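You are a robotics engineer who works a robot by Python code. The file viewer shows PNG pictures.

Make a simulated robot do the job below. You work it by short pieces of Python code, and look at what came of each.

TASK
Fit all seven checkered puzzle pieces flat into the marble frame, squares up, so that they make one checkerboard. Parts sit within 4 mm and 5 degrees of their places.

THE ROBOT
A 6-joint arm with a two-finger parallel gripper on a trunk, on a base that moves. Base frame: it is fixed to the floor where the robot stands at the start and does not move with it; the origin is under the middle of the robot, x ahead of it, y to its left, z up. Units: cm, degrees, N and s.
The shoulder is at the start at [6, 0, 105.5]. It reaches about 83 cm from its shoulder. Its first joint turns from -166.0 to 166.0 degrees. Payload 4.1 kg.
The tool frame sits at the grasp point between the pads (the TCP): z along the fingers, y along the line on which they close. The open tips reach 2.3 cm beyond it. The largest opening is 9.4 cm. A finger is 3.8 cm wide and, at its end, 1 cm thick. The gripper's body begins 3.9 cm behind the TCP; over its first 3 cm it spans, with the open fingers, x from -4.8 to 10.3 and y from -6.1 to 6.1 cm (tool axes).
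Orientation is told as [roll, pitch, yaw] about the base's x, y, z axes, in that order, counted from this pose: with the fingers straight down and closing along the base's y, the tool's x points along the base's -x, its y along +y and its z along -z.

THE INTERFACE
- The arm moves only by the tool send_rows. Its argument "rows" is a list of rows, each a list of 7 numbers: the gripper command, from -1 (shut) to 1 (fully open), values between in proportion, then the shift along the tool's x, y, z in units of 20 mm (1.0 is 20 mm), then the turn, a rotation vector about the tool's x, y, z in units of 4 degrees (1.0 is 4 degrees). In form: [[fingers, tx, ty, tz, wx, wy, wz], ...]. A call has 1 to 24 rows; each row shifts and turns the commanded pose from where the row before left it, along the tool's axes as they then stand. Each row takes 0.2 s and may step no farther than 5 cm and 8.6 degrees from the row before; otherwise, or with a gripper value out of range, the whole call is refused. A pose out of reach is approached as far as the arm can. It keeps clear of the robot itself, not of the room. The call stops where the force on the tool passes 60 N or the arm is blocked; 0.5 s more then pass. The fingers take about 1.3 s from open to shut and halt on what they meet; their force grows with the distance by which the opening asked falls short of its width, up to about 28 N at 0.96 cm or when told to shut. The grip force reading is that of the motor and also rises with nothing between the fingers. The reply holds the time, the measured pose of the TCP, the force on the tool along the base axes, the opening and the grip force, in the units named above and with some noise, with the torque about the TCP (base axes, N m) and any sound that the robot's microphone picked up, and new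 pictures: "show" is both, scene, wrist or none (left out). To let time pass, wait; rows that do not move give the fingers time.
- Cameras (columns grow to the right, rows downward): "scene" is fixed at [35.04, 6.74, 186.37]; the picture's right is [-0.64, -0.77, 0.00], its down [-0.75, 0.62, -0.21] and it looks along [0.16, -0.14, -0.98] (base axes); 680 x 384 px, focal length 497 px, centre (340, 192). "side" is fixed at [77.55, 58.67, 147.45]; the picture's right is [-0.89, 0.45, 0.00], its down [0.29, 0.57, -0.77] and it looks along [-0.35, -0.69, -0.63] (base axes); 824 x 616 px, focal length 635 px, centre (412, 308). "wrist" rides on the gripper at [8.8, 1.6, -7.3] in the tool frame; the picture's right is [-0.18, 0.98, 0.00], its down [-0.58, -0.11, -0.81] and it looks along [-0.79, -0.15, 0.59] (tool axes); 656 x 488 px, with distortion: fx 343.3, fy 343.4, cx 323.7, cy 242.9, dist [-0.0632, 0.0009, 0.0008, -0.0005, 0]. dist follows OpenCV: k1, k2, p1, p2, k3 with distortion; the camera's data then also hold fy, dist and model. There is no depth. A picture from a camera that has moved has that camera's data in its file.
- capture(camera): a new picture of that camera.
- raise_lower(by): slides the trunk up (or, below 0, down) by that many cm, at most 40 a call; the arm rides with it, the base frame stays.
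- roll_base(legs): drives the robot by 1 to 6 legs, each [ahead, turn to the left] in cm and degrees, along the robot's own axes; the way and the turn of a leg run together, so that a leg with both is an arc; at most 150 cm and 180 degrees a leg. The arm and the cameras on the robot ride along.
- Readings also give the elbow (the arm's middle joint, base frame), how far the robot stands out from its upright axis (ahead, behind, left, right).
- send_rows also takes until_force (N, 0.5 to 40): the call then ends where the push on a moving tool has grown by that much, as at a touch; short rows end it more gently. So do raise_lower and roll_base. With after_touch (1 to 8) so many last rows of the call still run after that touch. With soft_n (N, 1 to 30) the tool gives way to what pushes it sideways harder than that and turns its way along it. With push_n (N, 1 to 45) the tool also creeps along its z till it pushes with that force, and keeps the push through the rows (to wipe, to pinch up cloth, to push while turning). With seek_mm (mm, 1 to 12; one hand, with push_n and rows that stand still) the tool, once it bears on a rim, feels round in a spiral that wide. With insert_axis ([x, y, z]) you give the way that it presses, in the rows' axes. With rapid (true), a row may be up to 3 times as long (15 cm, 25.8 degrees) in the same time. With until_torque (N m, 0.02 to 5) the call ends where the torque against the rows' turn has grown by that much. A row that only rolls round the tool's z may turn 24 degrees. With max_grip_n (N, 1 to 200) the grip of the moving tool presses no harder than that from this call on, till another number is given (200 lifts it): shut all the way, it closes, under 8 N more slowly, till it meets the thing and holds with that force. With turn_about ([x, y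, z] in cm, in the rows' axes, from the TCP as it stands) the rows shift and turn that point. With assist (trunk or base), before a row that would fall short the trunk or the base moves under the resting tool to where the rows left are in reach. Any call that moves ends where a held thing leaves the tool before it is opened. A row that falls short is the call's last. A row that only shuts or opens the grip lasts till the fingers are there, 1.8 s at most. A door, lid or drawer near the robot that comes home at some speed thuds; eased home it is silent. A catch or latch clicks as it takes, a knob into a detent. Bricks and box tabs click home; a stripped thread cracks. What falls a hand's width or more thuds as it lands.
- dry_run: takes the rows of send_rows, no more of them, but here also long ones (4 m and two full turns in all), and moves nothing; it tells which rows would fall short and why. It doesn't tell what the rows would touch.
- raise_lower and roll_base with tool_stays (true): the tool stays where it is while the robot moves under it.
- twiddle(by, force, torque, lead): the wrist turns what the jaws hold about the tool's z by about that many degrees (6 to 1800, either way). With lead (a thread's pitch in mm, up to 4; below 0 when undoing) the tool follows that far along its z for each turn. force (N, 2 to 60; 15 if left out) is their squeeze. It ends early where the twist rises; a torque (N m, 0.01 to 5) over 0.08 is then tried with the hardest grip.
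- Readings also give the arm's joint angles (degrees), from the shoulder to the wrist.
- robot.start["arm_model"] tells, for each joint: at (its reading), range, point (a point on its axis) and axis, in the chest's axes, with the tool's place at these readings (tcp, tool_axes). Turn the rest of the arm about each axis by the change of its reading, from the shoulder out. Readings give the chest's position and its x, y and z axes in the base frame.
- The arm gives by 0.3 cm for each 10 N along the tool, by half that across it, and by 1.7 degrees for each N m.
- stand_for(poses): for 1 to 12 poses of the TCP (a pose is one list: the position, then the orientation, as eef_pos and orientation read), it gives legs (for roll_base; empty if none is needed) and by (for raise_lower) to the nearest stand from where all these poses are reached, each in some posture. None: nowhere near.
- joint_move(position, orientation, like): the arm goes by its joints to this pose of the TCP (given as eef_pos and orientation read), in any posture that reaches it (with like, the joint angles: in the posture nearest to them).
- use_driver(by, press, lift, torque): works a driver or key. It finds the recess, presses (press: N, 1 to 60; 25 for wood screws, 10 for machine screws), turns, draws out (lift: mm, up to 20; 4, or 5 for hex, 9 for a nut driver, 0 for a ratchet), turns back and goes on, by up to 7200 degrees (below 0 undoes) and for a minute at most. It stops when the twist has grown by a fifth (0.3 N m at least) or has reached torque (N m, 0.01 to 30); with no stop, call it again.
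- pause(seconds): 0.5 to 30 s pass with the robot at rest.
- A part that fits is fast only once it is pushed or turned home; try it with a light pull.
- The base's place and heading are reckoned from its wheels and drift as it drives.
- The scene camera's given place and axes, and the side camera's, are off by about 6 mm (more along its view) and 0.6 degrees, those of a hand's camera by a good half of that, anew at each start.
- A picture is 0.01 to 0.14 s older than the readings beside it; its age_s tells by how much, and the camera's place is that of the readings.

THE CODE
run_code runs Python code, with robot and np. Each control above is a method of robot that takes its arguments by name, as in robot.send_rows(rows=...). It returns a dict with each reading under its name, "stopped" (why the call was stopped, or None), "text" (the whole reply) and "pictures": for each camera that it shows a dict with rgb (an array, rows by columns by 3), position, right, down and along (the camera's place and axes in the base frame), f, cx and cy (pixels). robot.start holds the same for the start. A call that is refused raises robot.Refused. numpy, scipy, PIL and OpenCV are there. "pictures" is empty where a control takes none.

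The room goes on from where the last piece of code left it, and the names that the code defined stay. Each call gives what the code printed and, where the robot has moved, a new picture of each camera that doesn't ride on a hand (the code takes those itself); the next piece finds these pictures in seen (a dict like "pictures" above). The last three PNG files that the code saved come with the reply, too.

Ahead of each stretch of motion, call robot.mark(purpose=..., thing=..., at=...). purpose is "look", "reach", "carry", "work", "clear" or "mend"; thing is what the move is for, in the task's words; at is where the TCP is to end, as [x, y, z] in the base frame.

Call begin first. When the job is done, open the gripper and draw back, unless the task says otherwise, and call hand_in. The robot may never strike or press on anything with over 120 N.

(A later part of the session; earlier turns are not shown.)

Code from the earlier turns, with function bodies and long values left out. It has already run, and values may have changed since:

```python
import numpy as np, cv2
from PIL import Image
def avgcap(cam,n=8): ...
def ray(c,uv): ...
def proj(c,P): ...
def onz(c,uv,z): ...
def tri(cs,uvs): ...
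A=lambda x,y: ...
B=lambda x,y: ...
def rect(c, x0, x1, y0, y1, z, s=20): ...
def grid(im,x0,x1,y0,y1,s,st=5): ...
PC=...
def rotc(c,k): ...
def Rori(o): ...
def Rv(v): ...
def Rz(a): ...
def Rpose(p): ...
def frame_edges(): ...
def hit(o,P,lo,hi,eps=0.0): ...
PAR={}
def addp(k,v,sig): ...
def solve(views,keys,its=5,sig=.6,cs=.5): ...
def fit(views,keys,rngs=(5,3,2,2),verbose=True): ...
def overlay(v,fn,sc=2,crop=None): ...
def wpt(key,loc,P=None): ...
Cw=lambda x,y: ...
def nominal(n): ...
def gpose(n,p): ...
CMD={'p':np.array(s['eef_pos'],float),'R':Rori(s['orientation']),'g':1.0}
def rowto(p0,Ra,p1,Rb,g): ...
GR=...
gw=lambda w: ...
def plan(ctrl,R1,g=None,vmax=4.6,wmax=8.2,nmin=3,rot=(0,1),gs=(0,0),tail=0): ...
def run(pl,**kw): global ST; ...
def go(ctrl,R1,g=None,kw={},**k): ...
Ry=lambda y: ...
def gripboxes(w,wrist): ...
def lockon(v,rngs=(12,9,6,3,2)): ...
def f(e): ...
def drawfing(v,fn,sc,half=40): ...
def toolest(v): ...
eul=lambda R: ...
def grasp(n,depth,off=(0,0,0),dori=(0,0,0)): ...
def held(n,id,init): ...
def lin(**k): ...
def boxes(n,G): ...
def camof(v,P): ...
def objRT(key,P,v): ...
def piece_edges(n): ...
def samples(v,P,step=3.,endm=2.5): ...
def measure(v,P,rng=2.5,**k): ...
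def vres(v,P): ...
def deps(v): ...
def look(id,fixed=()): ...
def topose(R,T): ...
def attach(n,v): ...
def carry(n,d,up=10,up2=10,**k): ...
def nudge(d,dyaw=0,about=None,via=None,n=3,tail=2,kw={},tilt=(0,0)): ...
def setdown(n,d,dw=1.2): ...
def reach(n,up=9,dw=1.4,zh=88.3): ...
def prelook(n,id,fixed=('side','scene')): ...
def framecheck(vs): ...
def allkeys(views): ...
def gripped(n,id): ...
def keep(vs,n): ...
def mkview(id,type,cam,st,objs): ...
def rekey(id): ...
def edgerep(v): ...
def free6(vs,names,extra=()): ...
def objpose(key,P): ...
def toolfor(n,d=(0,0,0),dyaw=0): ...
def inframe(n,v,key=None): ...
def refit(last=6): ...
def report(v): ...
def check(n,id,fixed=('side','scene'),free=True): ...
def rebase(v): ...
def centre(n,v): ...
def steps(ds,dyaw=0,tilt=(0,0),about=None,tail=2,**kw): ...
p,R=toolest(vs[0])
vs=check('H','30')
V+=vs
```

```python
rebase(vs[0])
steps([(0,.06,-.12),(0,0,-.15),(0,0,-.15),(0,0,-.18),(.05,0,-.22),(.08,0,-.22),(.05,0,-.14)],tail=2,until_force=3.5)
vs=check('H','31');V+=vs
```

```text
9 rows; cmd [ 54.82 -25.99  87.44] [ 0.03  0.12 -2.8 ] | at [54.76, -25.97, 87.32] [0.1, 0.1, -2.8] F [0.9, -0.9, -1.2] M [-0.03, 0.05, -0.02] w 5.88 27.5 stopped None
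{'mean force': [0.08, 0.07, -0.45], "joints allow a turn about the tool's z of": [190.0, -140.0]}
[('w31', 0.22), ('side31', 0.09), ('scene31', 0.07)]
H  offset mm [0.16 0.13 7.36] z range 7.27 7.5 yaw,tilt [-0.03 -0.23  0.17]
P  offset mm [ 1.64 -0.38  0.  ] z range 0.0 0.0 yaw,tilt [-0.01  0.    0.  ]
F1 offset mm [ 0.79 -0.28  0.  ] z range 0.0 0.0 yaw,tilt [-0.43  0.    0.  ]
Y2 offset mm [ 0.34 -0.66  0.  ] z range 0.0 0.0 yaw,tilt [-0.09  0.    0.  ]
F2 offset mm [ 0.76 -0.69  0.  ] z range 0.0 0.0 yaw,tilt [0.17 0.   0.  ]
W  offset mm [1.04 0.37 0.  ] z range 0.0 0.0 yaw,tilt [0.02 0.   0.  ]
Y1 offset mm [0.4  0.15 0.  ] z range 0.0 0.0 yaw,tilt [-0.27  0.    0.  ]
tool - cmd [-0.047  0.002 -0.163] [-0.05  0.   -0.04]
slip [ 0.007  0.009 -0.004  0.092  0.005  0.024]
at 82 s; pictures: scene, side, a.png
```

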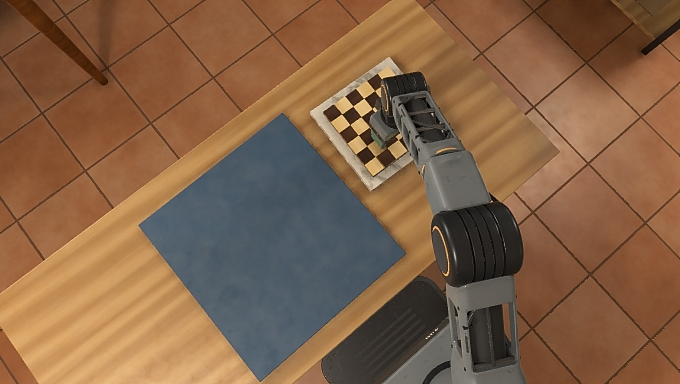

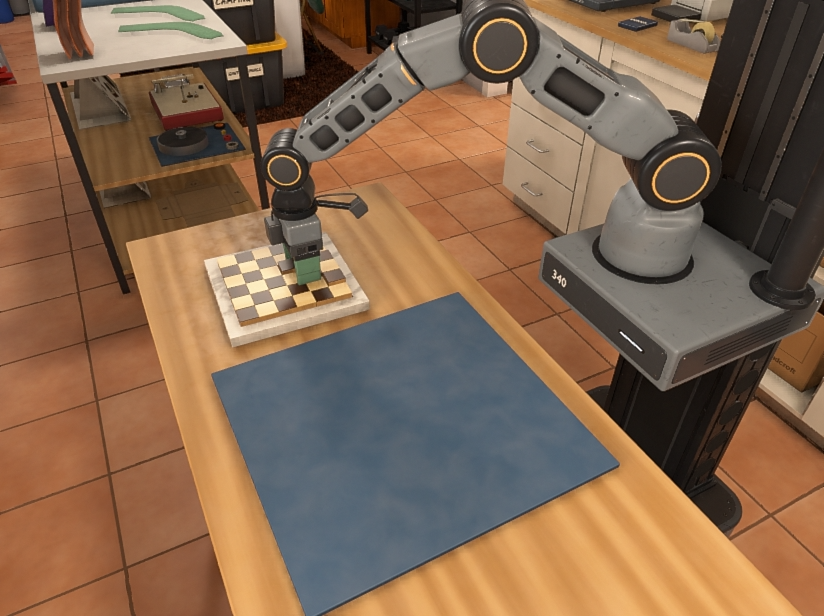

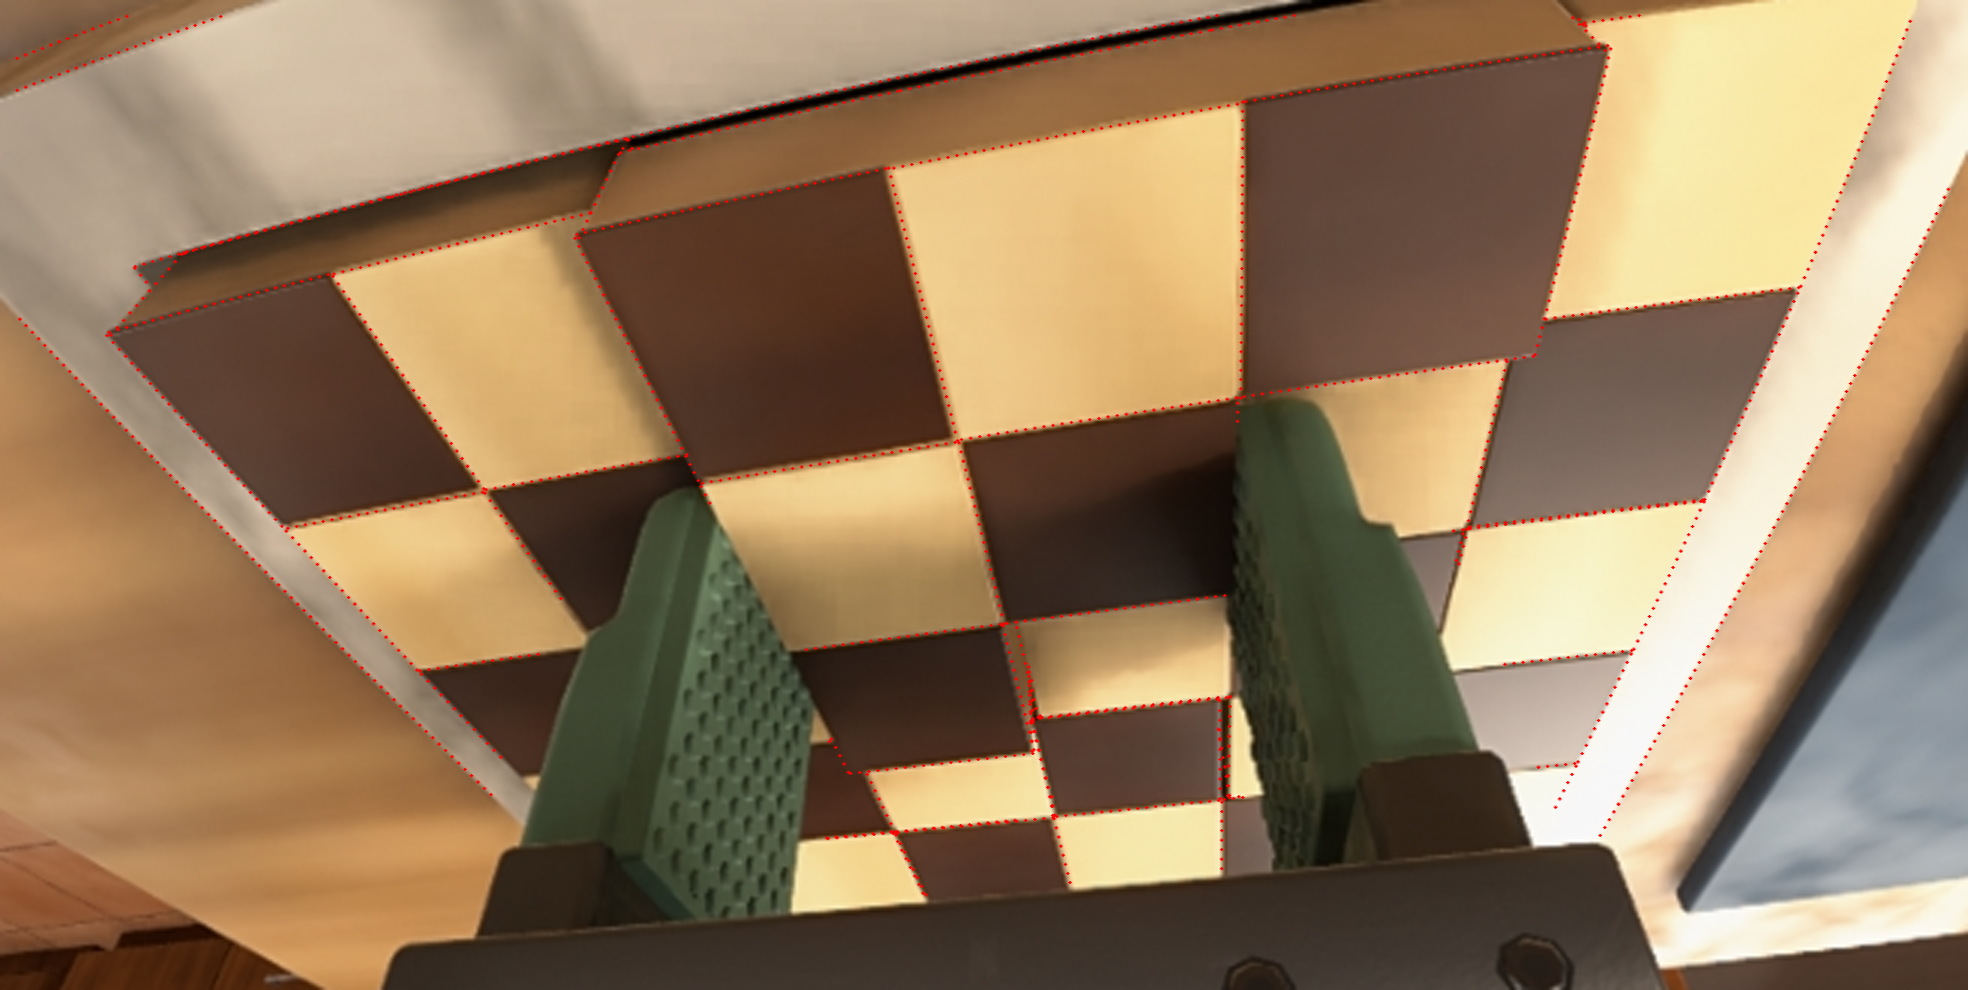

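```python
rebase(vs[0])
setdown('H',(.04,0,-.1),dw=1.0)
rekey('32');vs=prelook('H','32');w=free6(vs,['H','P','W'],['n_w32']);print(ST['text'])
```

```text
2 rows; cmd [ 54.81 -25.99  87.18] [-0.02  0.13 -2.84] | at [54.76, -25.97, 87.33] [0.1, 0.1, -2.8] F [0.1, 0.9, -0.1] M [0.01, -0.01, 0.0] w 5.88 27.7 stopped None
{"joints allow a turn about the tool's z of": [190.0, -140.0]}
1 rows; cmd [ 54.81 -25.99  87.18] [-0.02  0.13 -2.84] | at [54.76, -25.97, 87.33] [0.2, 0.1, -2.8] F [0.5, 0.7, 0.4] M [0.05, 0.02, -0.02] w 6.97 0.0 stopped None
{'mean force': [-0.46, 0.21, 0.1], "joints allow a turn about the tool's z of": [190.0, -140.0]}
w32 1026 mad 0.18; side32 288 mad 0.09; scene32 60 mad 0.07; 
n_w32 [ 0.011 -0.013 -0.05  -0.225 -0.013 -0.018] +- [0.003 0.01  0.002 0.04  0.038 0.027]
f_H_32 [ 56.796 -27.579  87.23 ] +- [0.007 0.013 0.084]
f_P_32 [ 50.634 -33.334  -2.982] +- [0.007 0.007 0.097]
f_F1_32 [ 59.509 -33.805  86.674] +- [0.025 0.015 0.418]
f_Y2_32 [ 65.476 -34.123  -2.972] +- [0.036 0.016 0.316]
f_F2_32 [ 63.114 -21.997 -92.298] +- [0.014 0.013 0.345]
f_W_32 [ 51.342 -18.283 -92.842] +- [0.006 0.006 0.08 ]
f_Y1_32 [ 57.267 -18.594  -3.159] +- [0.009 0.012 0.193]
tool - cmd [-0.039  0.011  0.1  ] [-0.   -0.05  0.02]
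H  offset mm [0.27 0.2  0.  ] z range 0.0 0.0 yaw,tilt [0.14 0.   0.  ]
P  offset mm [ 1.7  -0.36  0.  ] z range 0.0 0.0 yaw,tilt [-0.07  0.    0.  ]
F1 offset mm [ 0.76 -0.53  0.  ] z range 0.0 0.0 yaw,tilt [-0.41  0.    0.  ]
Y2 offset mm [ 0.41 -0.66  0.  ] z range 0.0 0.0 yaw,tilt [-0.06  0.    0.  ]
F2 offset mm [ 0.86 -0.73  0.  ] z range 0.0 0.0 yaw,tilt [0.61 0.   0.  ]
W  offset mm [1.14 0.43 0.  ] z range 0.0 0.0 yaw,tilt [0.07 0.   0.  ]
Y1 offset mm [0.44 0.11 0.  ] z range 0.0 0.0 yaw,tilt [-0.25  0.    0.  ]
w32 1024 mad 0.13; side32 291 mad 0.09; scene32 59 mad 0.08; 
x_H [ 56.792 -27.575  84.836  87.308   0.057   0.389] +- [0.012 0.016 0.015 0.15  0.221 0.18 ]
x_P [ 50.648 -33.378  84.818  -2.916   0.308  -0.046] +- [0.016 0.023 0.023 0.115 0.154 0.139]
x_W [ 51.341 -18.279  84.855 -92.88   -0.275   0.193] +- [0.008 0.008 0.009 0.104 0.161 0.148]
n_w32 [ 0.012 -0.019 -0.052 -0.192  0.02   0.001] +- [0.003 0.009 0.002 0.04  0.039 0.028]
H  offset mm [0.21 0.18 0.11] z range -0.18 0.27 yaw,tilt [0.22 0.04 0.39]
P  offset mm [ 1.85 -0.76 -0.28] z range -0.36 -0.18 yaw,tilt [-0.    0.31 -0.03]
W  offset mm [1.11 0.45 0.02] z range -0.08 0.12 yaw,tilt [ 0.03 -0.28  0.18]
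t: 83.5
eef_pos: [54.76, -25.97, 87.33]
orientation: [0.2, 0.1, -2.8]
wrist_force: [0.5, 0.7, 0.4]
mean force: [-0.46, 0.21, 0.1]
moment: [0.05, 0.02, -0.02]
grip_width: 6.97
grasp_force: 0.0
joint angles: [28.1, 50.4, 0.0, 77.0, 0.0, 52.6, -25.3]
elbow: [29.34, -12.5, 122.51]
joints allow a turn about the tool's z of: [190.0, -140.0]
trunk travel left (down, up): [-48.5, 10.5]
robot x, y, heading: [-0.09, 0.03, -0.1]
stands out: [60.3, 25.5, 26.9, 31.2]
chest position: [-0.02, 0.16, 105.56]
chest axes: [[1.0, 0.0, 0.0], [0.0, 1.0, 0.0], [0.0, 0.0, 1.0]]
at 84 s; pictures: scene, side, a.png
```

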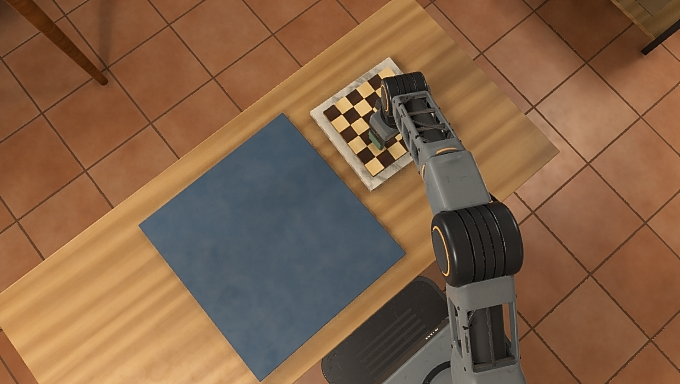

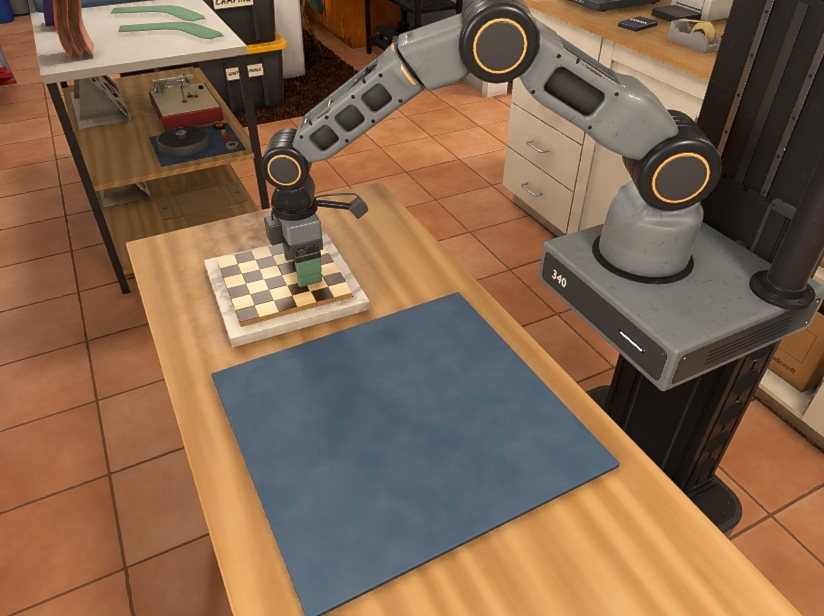

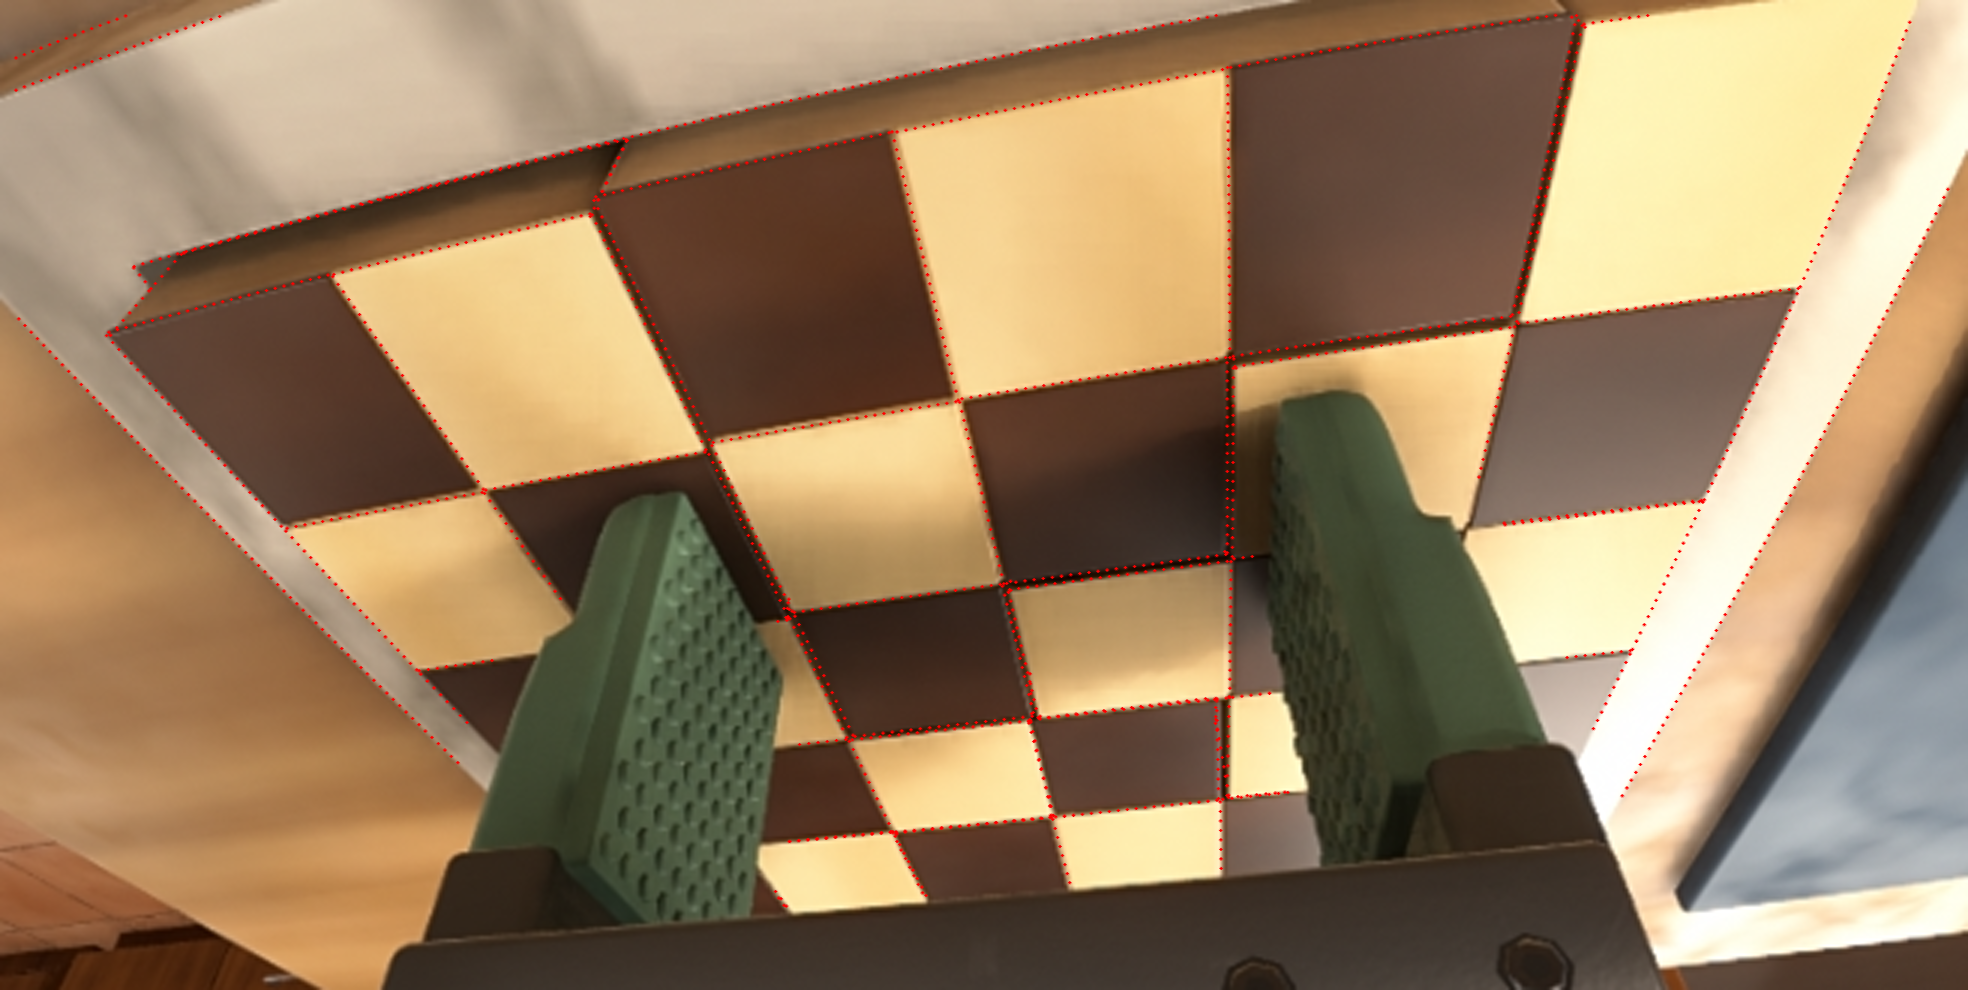

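```python
end=[40,-27,101]
robot.mark(purpose='clear',thing='finished checkerboard in the marble frame',at=end)
go([CMD['p']+[0,0,9],end],CMD['R'],1.0,gs=(.1,.6),vmax=4)
rekey('33');vs=prelook('H','33');framecheck(vs);w=free6(vs,list(PC),['n_w33'])
Image.fromarray(rect(camof(vs[2],PAR),44,73,-41,-11,84.85,s=30)).save('b.png')
Image.fromarray(vs[1]['cam']['rgb'][225:355,195:380].astype(np.uint8)).resize((1295,910),Image.BICUBIC).save('c.png')
```

```text
7 rows; cmd [ 40. -27. 101.] [-0.02  0.13 -2.84] | at [39.89, -26.96, 101.13] [-0.2, -0.3, -2.7] F [-0.2, 0.4, -0.5] M [0.0, 0.0, 0.04] w 9.34 0.0 stopped None
{"joints allow a turn about the tool's z of": [200.0, -130.0]}
w33 600 mad 0.10; side33 335 mad 0.08; scene33 189 mad 0.05; 
n_w33 [-0.095  0.022 -0.021  0.063 -0.019 -0.052] +- [0.014 0.032 0.022 0.062 0.053 0.044]
f_H_33 [ 56.777 -27.603  87.207] +- [0.01  0.018 0.172]
f_P_33 [ 50.623 -33.354  -2.903] +- [0.009 0.011 0.156]
f_F1_33 [ 59.532 -33.801  86.866] +- [0.015 0.011 0.285]
f_Y2_33 [ 65.465 -34.116  -3.066] +- [0.022 0.011 0.247]
f_F2_33 [ 63.108 -21.995 -92.482] +- [0.014 0.014 0.351]
f_W_33 [ 51.326 -18.282 -93.067] +- [0.011 0.017 0.214]
f_Y1_33 [ 57.257 -18.611  -3.087] +- [0.01  0.019 0.211]
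tool - cmd [-0.205  0.062  0.109] [-0.11 -0.44  0.08]
H  offset mm [ 0.1  -0.04  0.  ] z range 0.0 0.0 yaw,tilt [0.12 0.   0.  ]
P  offset mm [ 1.58 -0.53  0.  ] z range 0.0 0.0 yaw,tilt [0.01 0.   0.  ]
F1 offset mm [ 0.91 -0.47  0.  ] z range 0.0 0.0 yaw,tilt [-0.22  0.    0.  ]
Y2 offset mm [ 0.36 -0.59  0.  ] z range 0.0 0.0 yaw,tilt [-0.15  0.    0.  ]
F2 offset mm [ 0.72 -0.71  0.  ] z range 0.0 0.0 yaw,tilt [0.43 0.   0.  ]
W  offset mm [0.89 0.29 0.  ] z range 0.0 0.0 yaw,tilt [-0.16  0.    0.  ]
Y1 offset mm [ 0.36 -0.01  0.  ] z range 0.0 0.0 yaw,tilt [-0.18  0.    0.  ]
frame moved [ 0.005  0.008 -0.005]
w33 632 mad 0.09; side33 341 mad 0.07; scene33 190 mad 0.04; 
x_H [ 56.776 -27.597  84.878  87.214   0.257  -0.337] +- [0.011 0.019 0.023 0.174 0.34  0.305]
x_P [ 50.624 -33.355  84.856  -2.871   0.005   0.015] +- [0.01  0.015 0.021 0.165 0.366 0.21 ]
x_F1 [ 59.524 -33.784  84.892  86.684  -0.35    0.417] +- [0.016 0.015 0.022 0.266 0.276 0.342]
x_Y2 [ 65.464 -34.111  84.855  -3.08    0.097   0.34 ] +- [0.023 0.017 0.027 0.274 0.26  0.694]
x_F2 [ 63.109 -22.007  84.871 -92.504   0.643   0.215] +- [0.015 0.019 0.028 0.367 0.486 0.507]
x_W [ 51.323 -18.283  84.847 -92.869   0.227  -0.553] +- [0.012 0.021 0.018 0.227 0.451 0.41 ]
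x_Y1 [ 57.255 -18.605  84.859  -2.976  -0.301  -0.172] +- [0.01  0.03  0.026 0.274 0.44  0.247]
n_w33 [-0.114  0.02  -0.023  0.072 -0.07  -0.036] +- [0.016 0.034 0.022 0.067 0.06  0.046]
H  offset mm [0.09 0.01 0.11] z range -0.09 0.24 yaw,tilt [ 0.13  0.27 -0.32]
P  offset mm [ 1.59 -0.52  0.01] z range 0.0 0.02 yaw,tilt [0.04 0.   0.02]
F1 offset mm [ 0.9  -0.32  0.22] z range -0.01 0.39 yaw,tilt [-0.4  -0.37  0.4 ]
Y2 offset mm [ 0.36 -0.54  0.11] z range 0.01 0.23 yaw,tilt [-0.17  0.08  0.34]
F2 offset mm [ 0.73 -0.83 -0.1 ] z range -0.5 0.17 yaw,tilt [0.41 0.63 0.25]
W  offset mm [0.94 0.4  0.17] z range -0.07 0.37 yaw,tilt [ 0.04  0.25 -0.54]
Y1 offset mm [0.34 0.13 0.22] z range 0.05 0.35 yaw,tilt [-0.07 -0.29 -0.19]
at 85 s; pictures: scene, side, a.png, b.png, c.png
```

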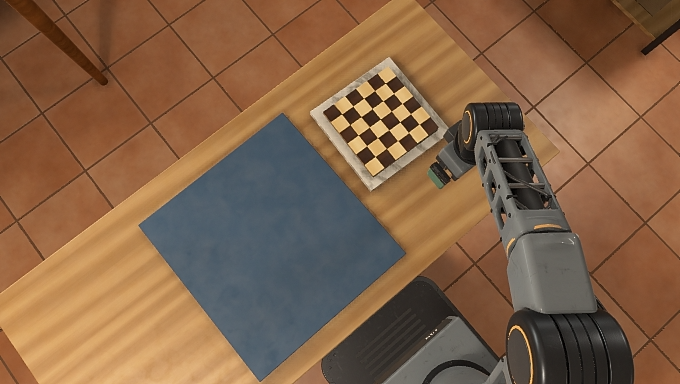

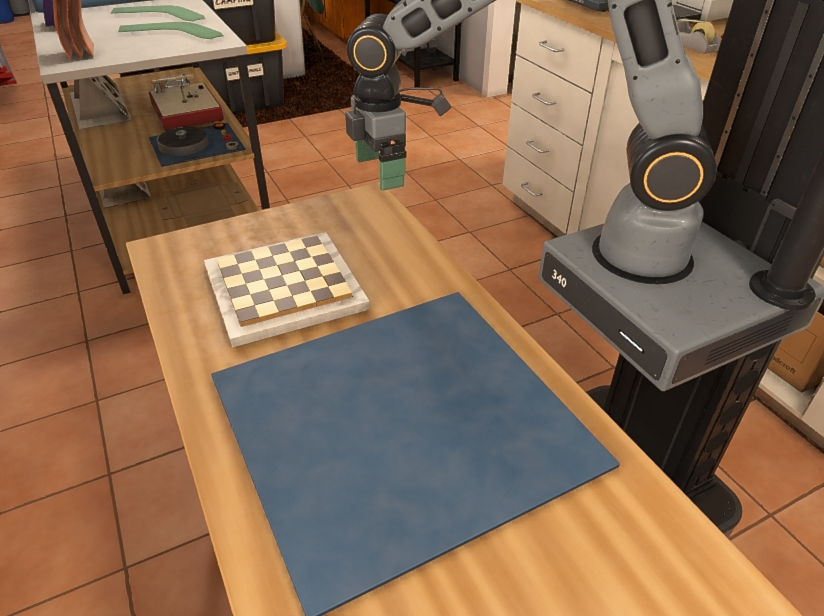

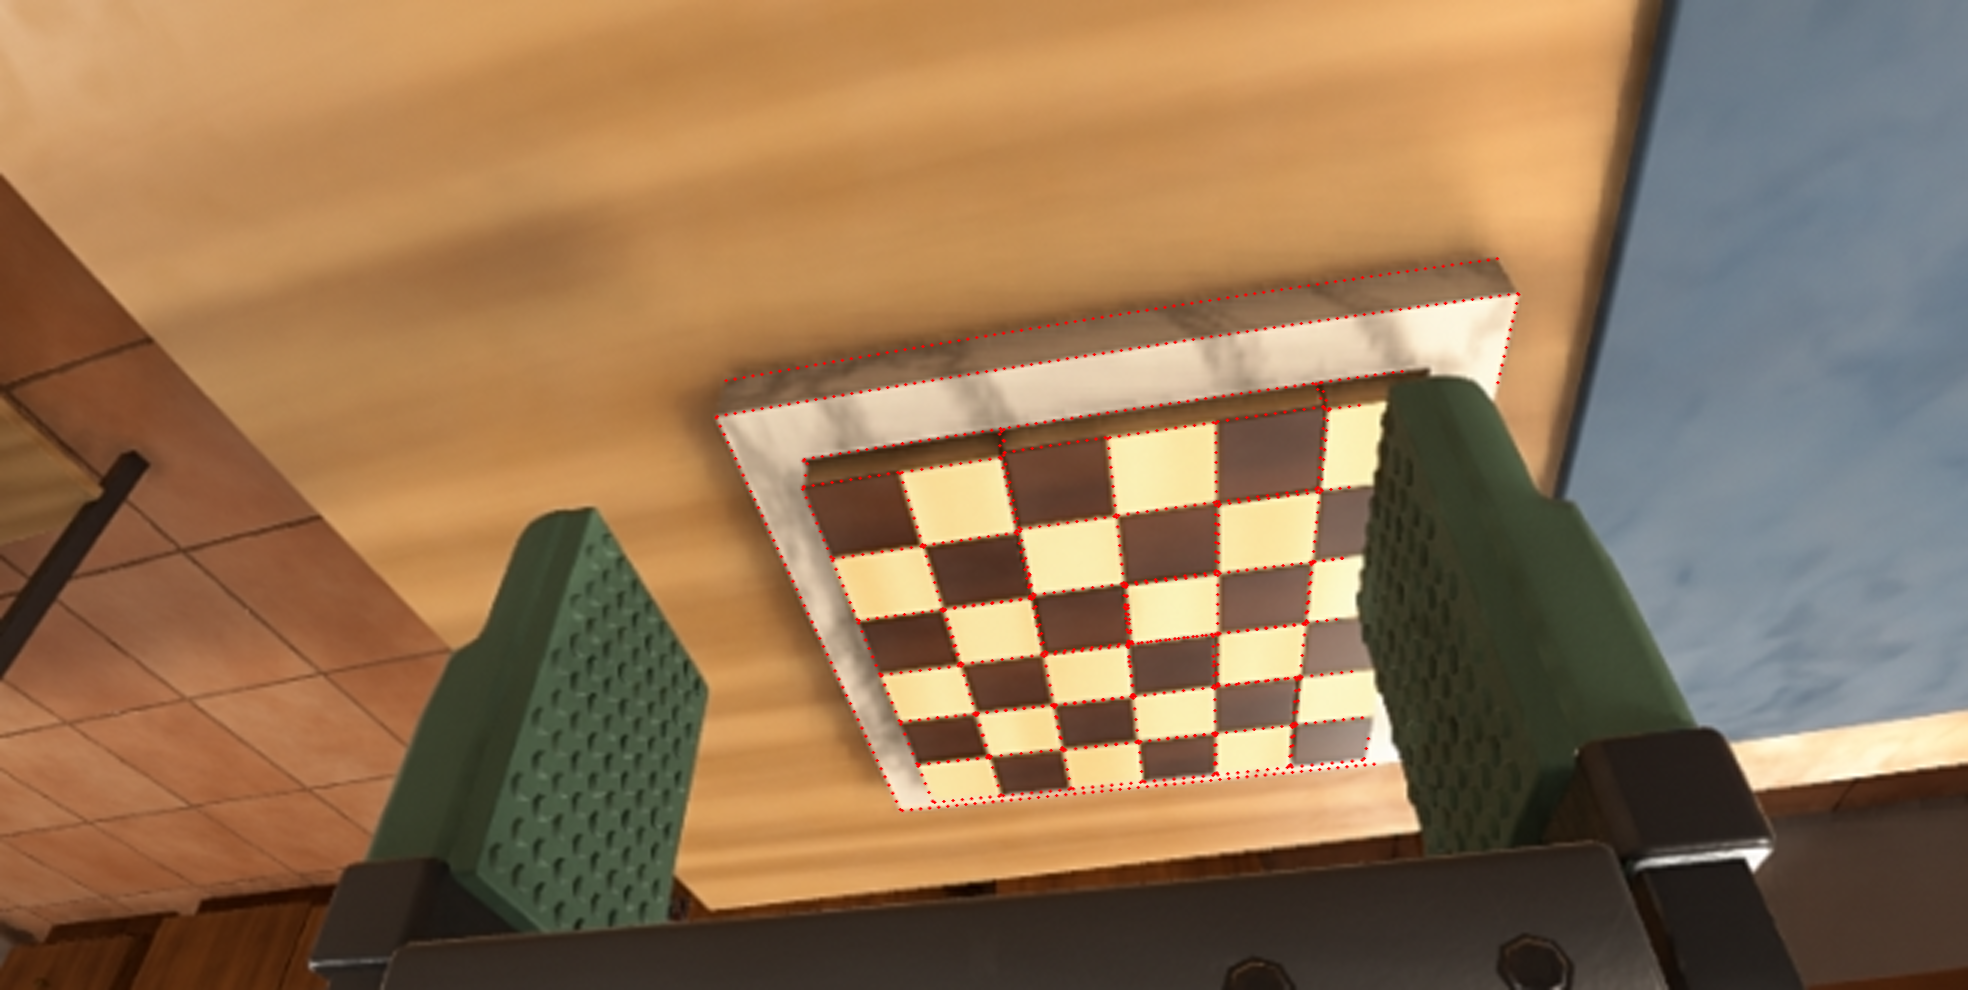

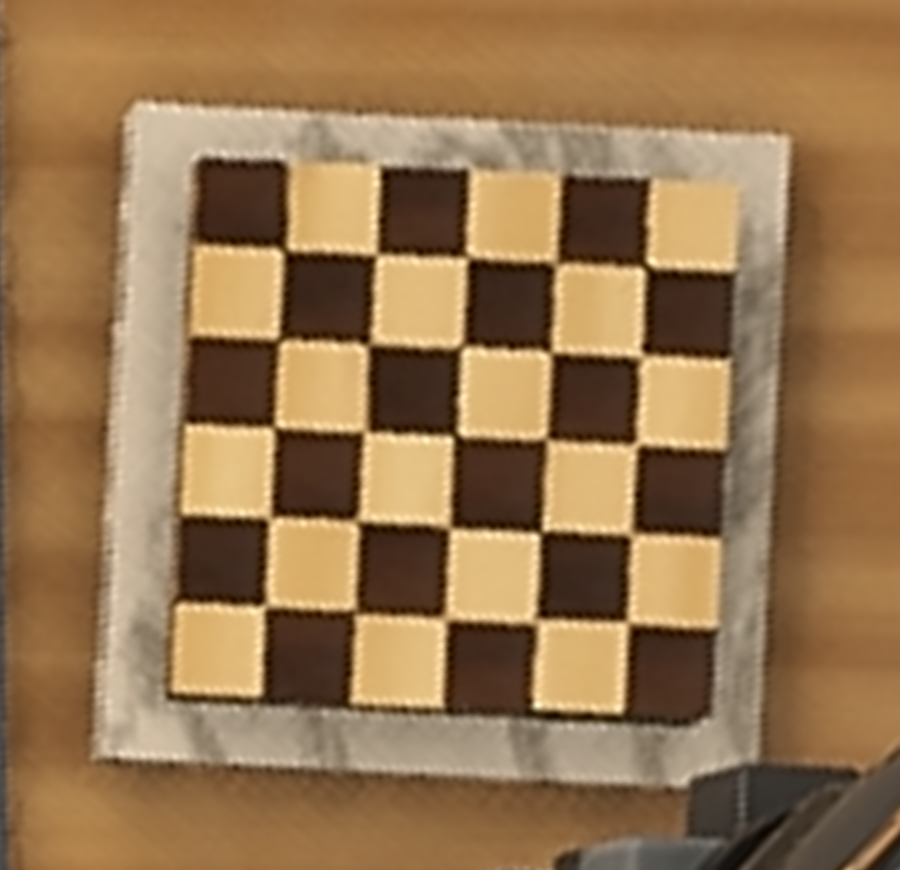

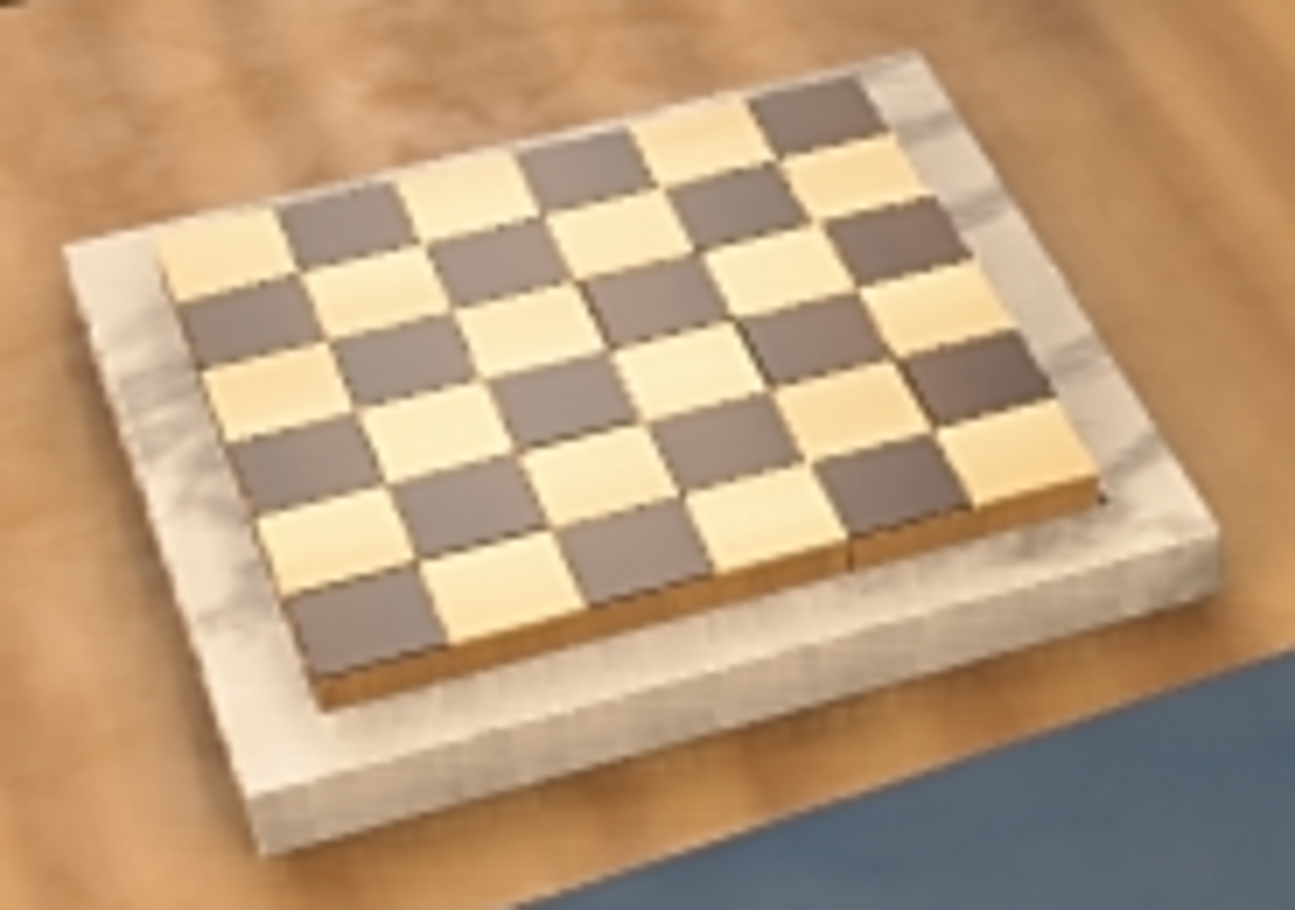

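Request:
hand_in()

```text
Handed in.
```

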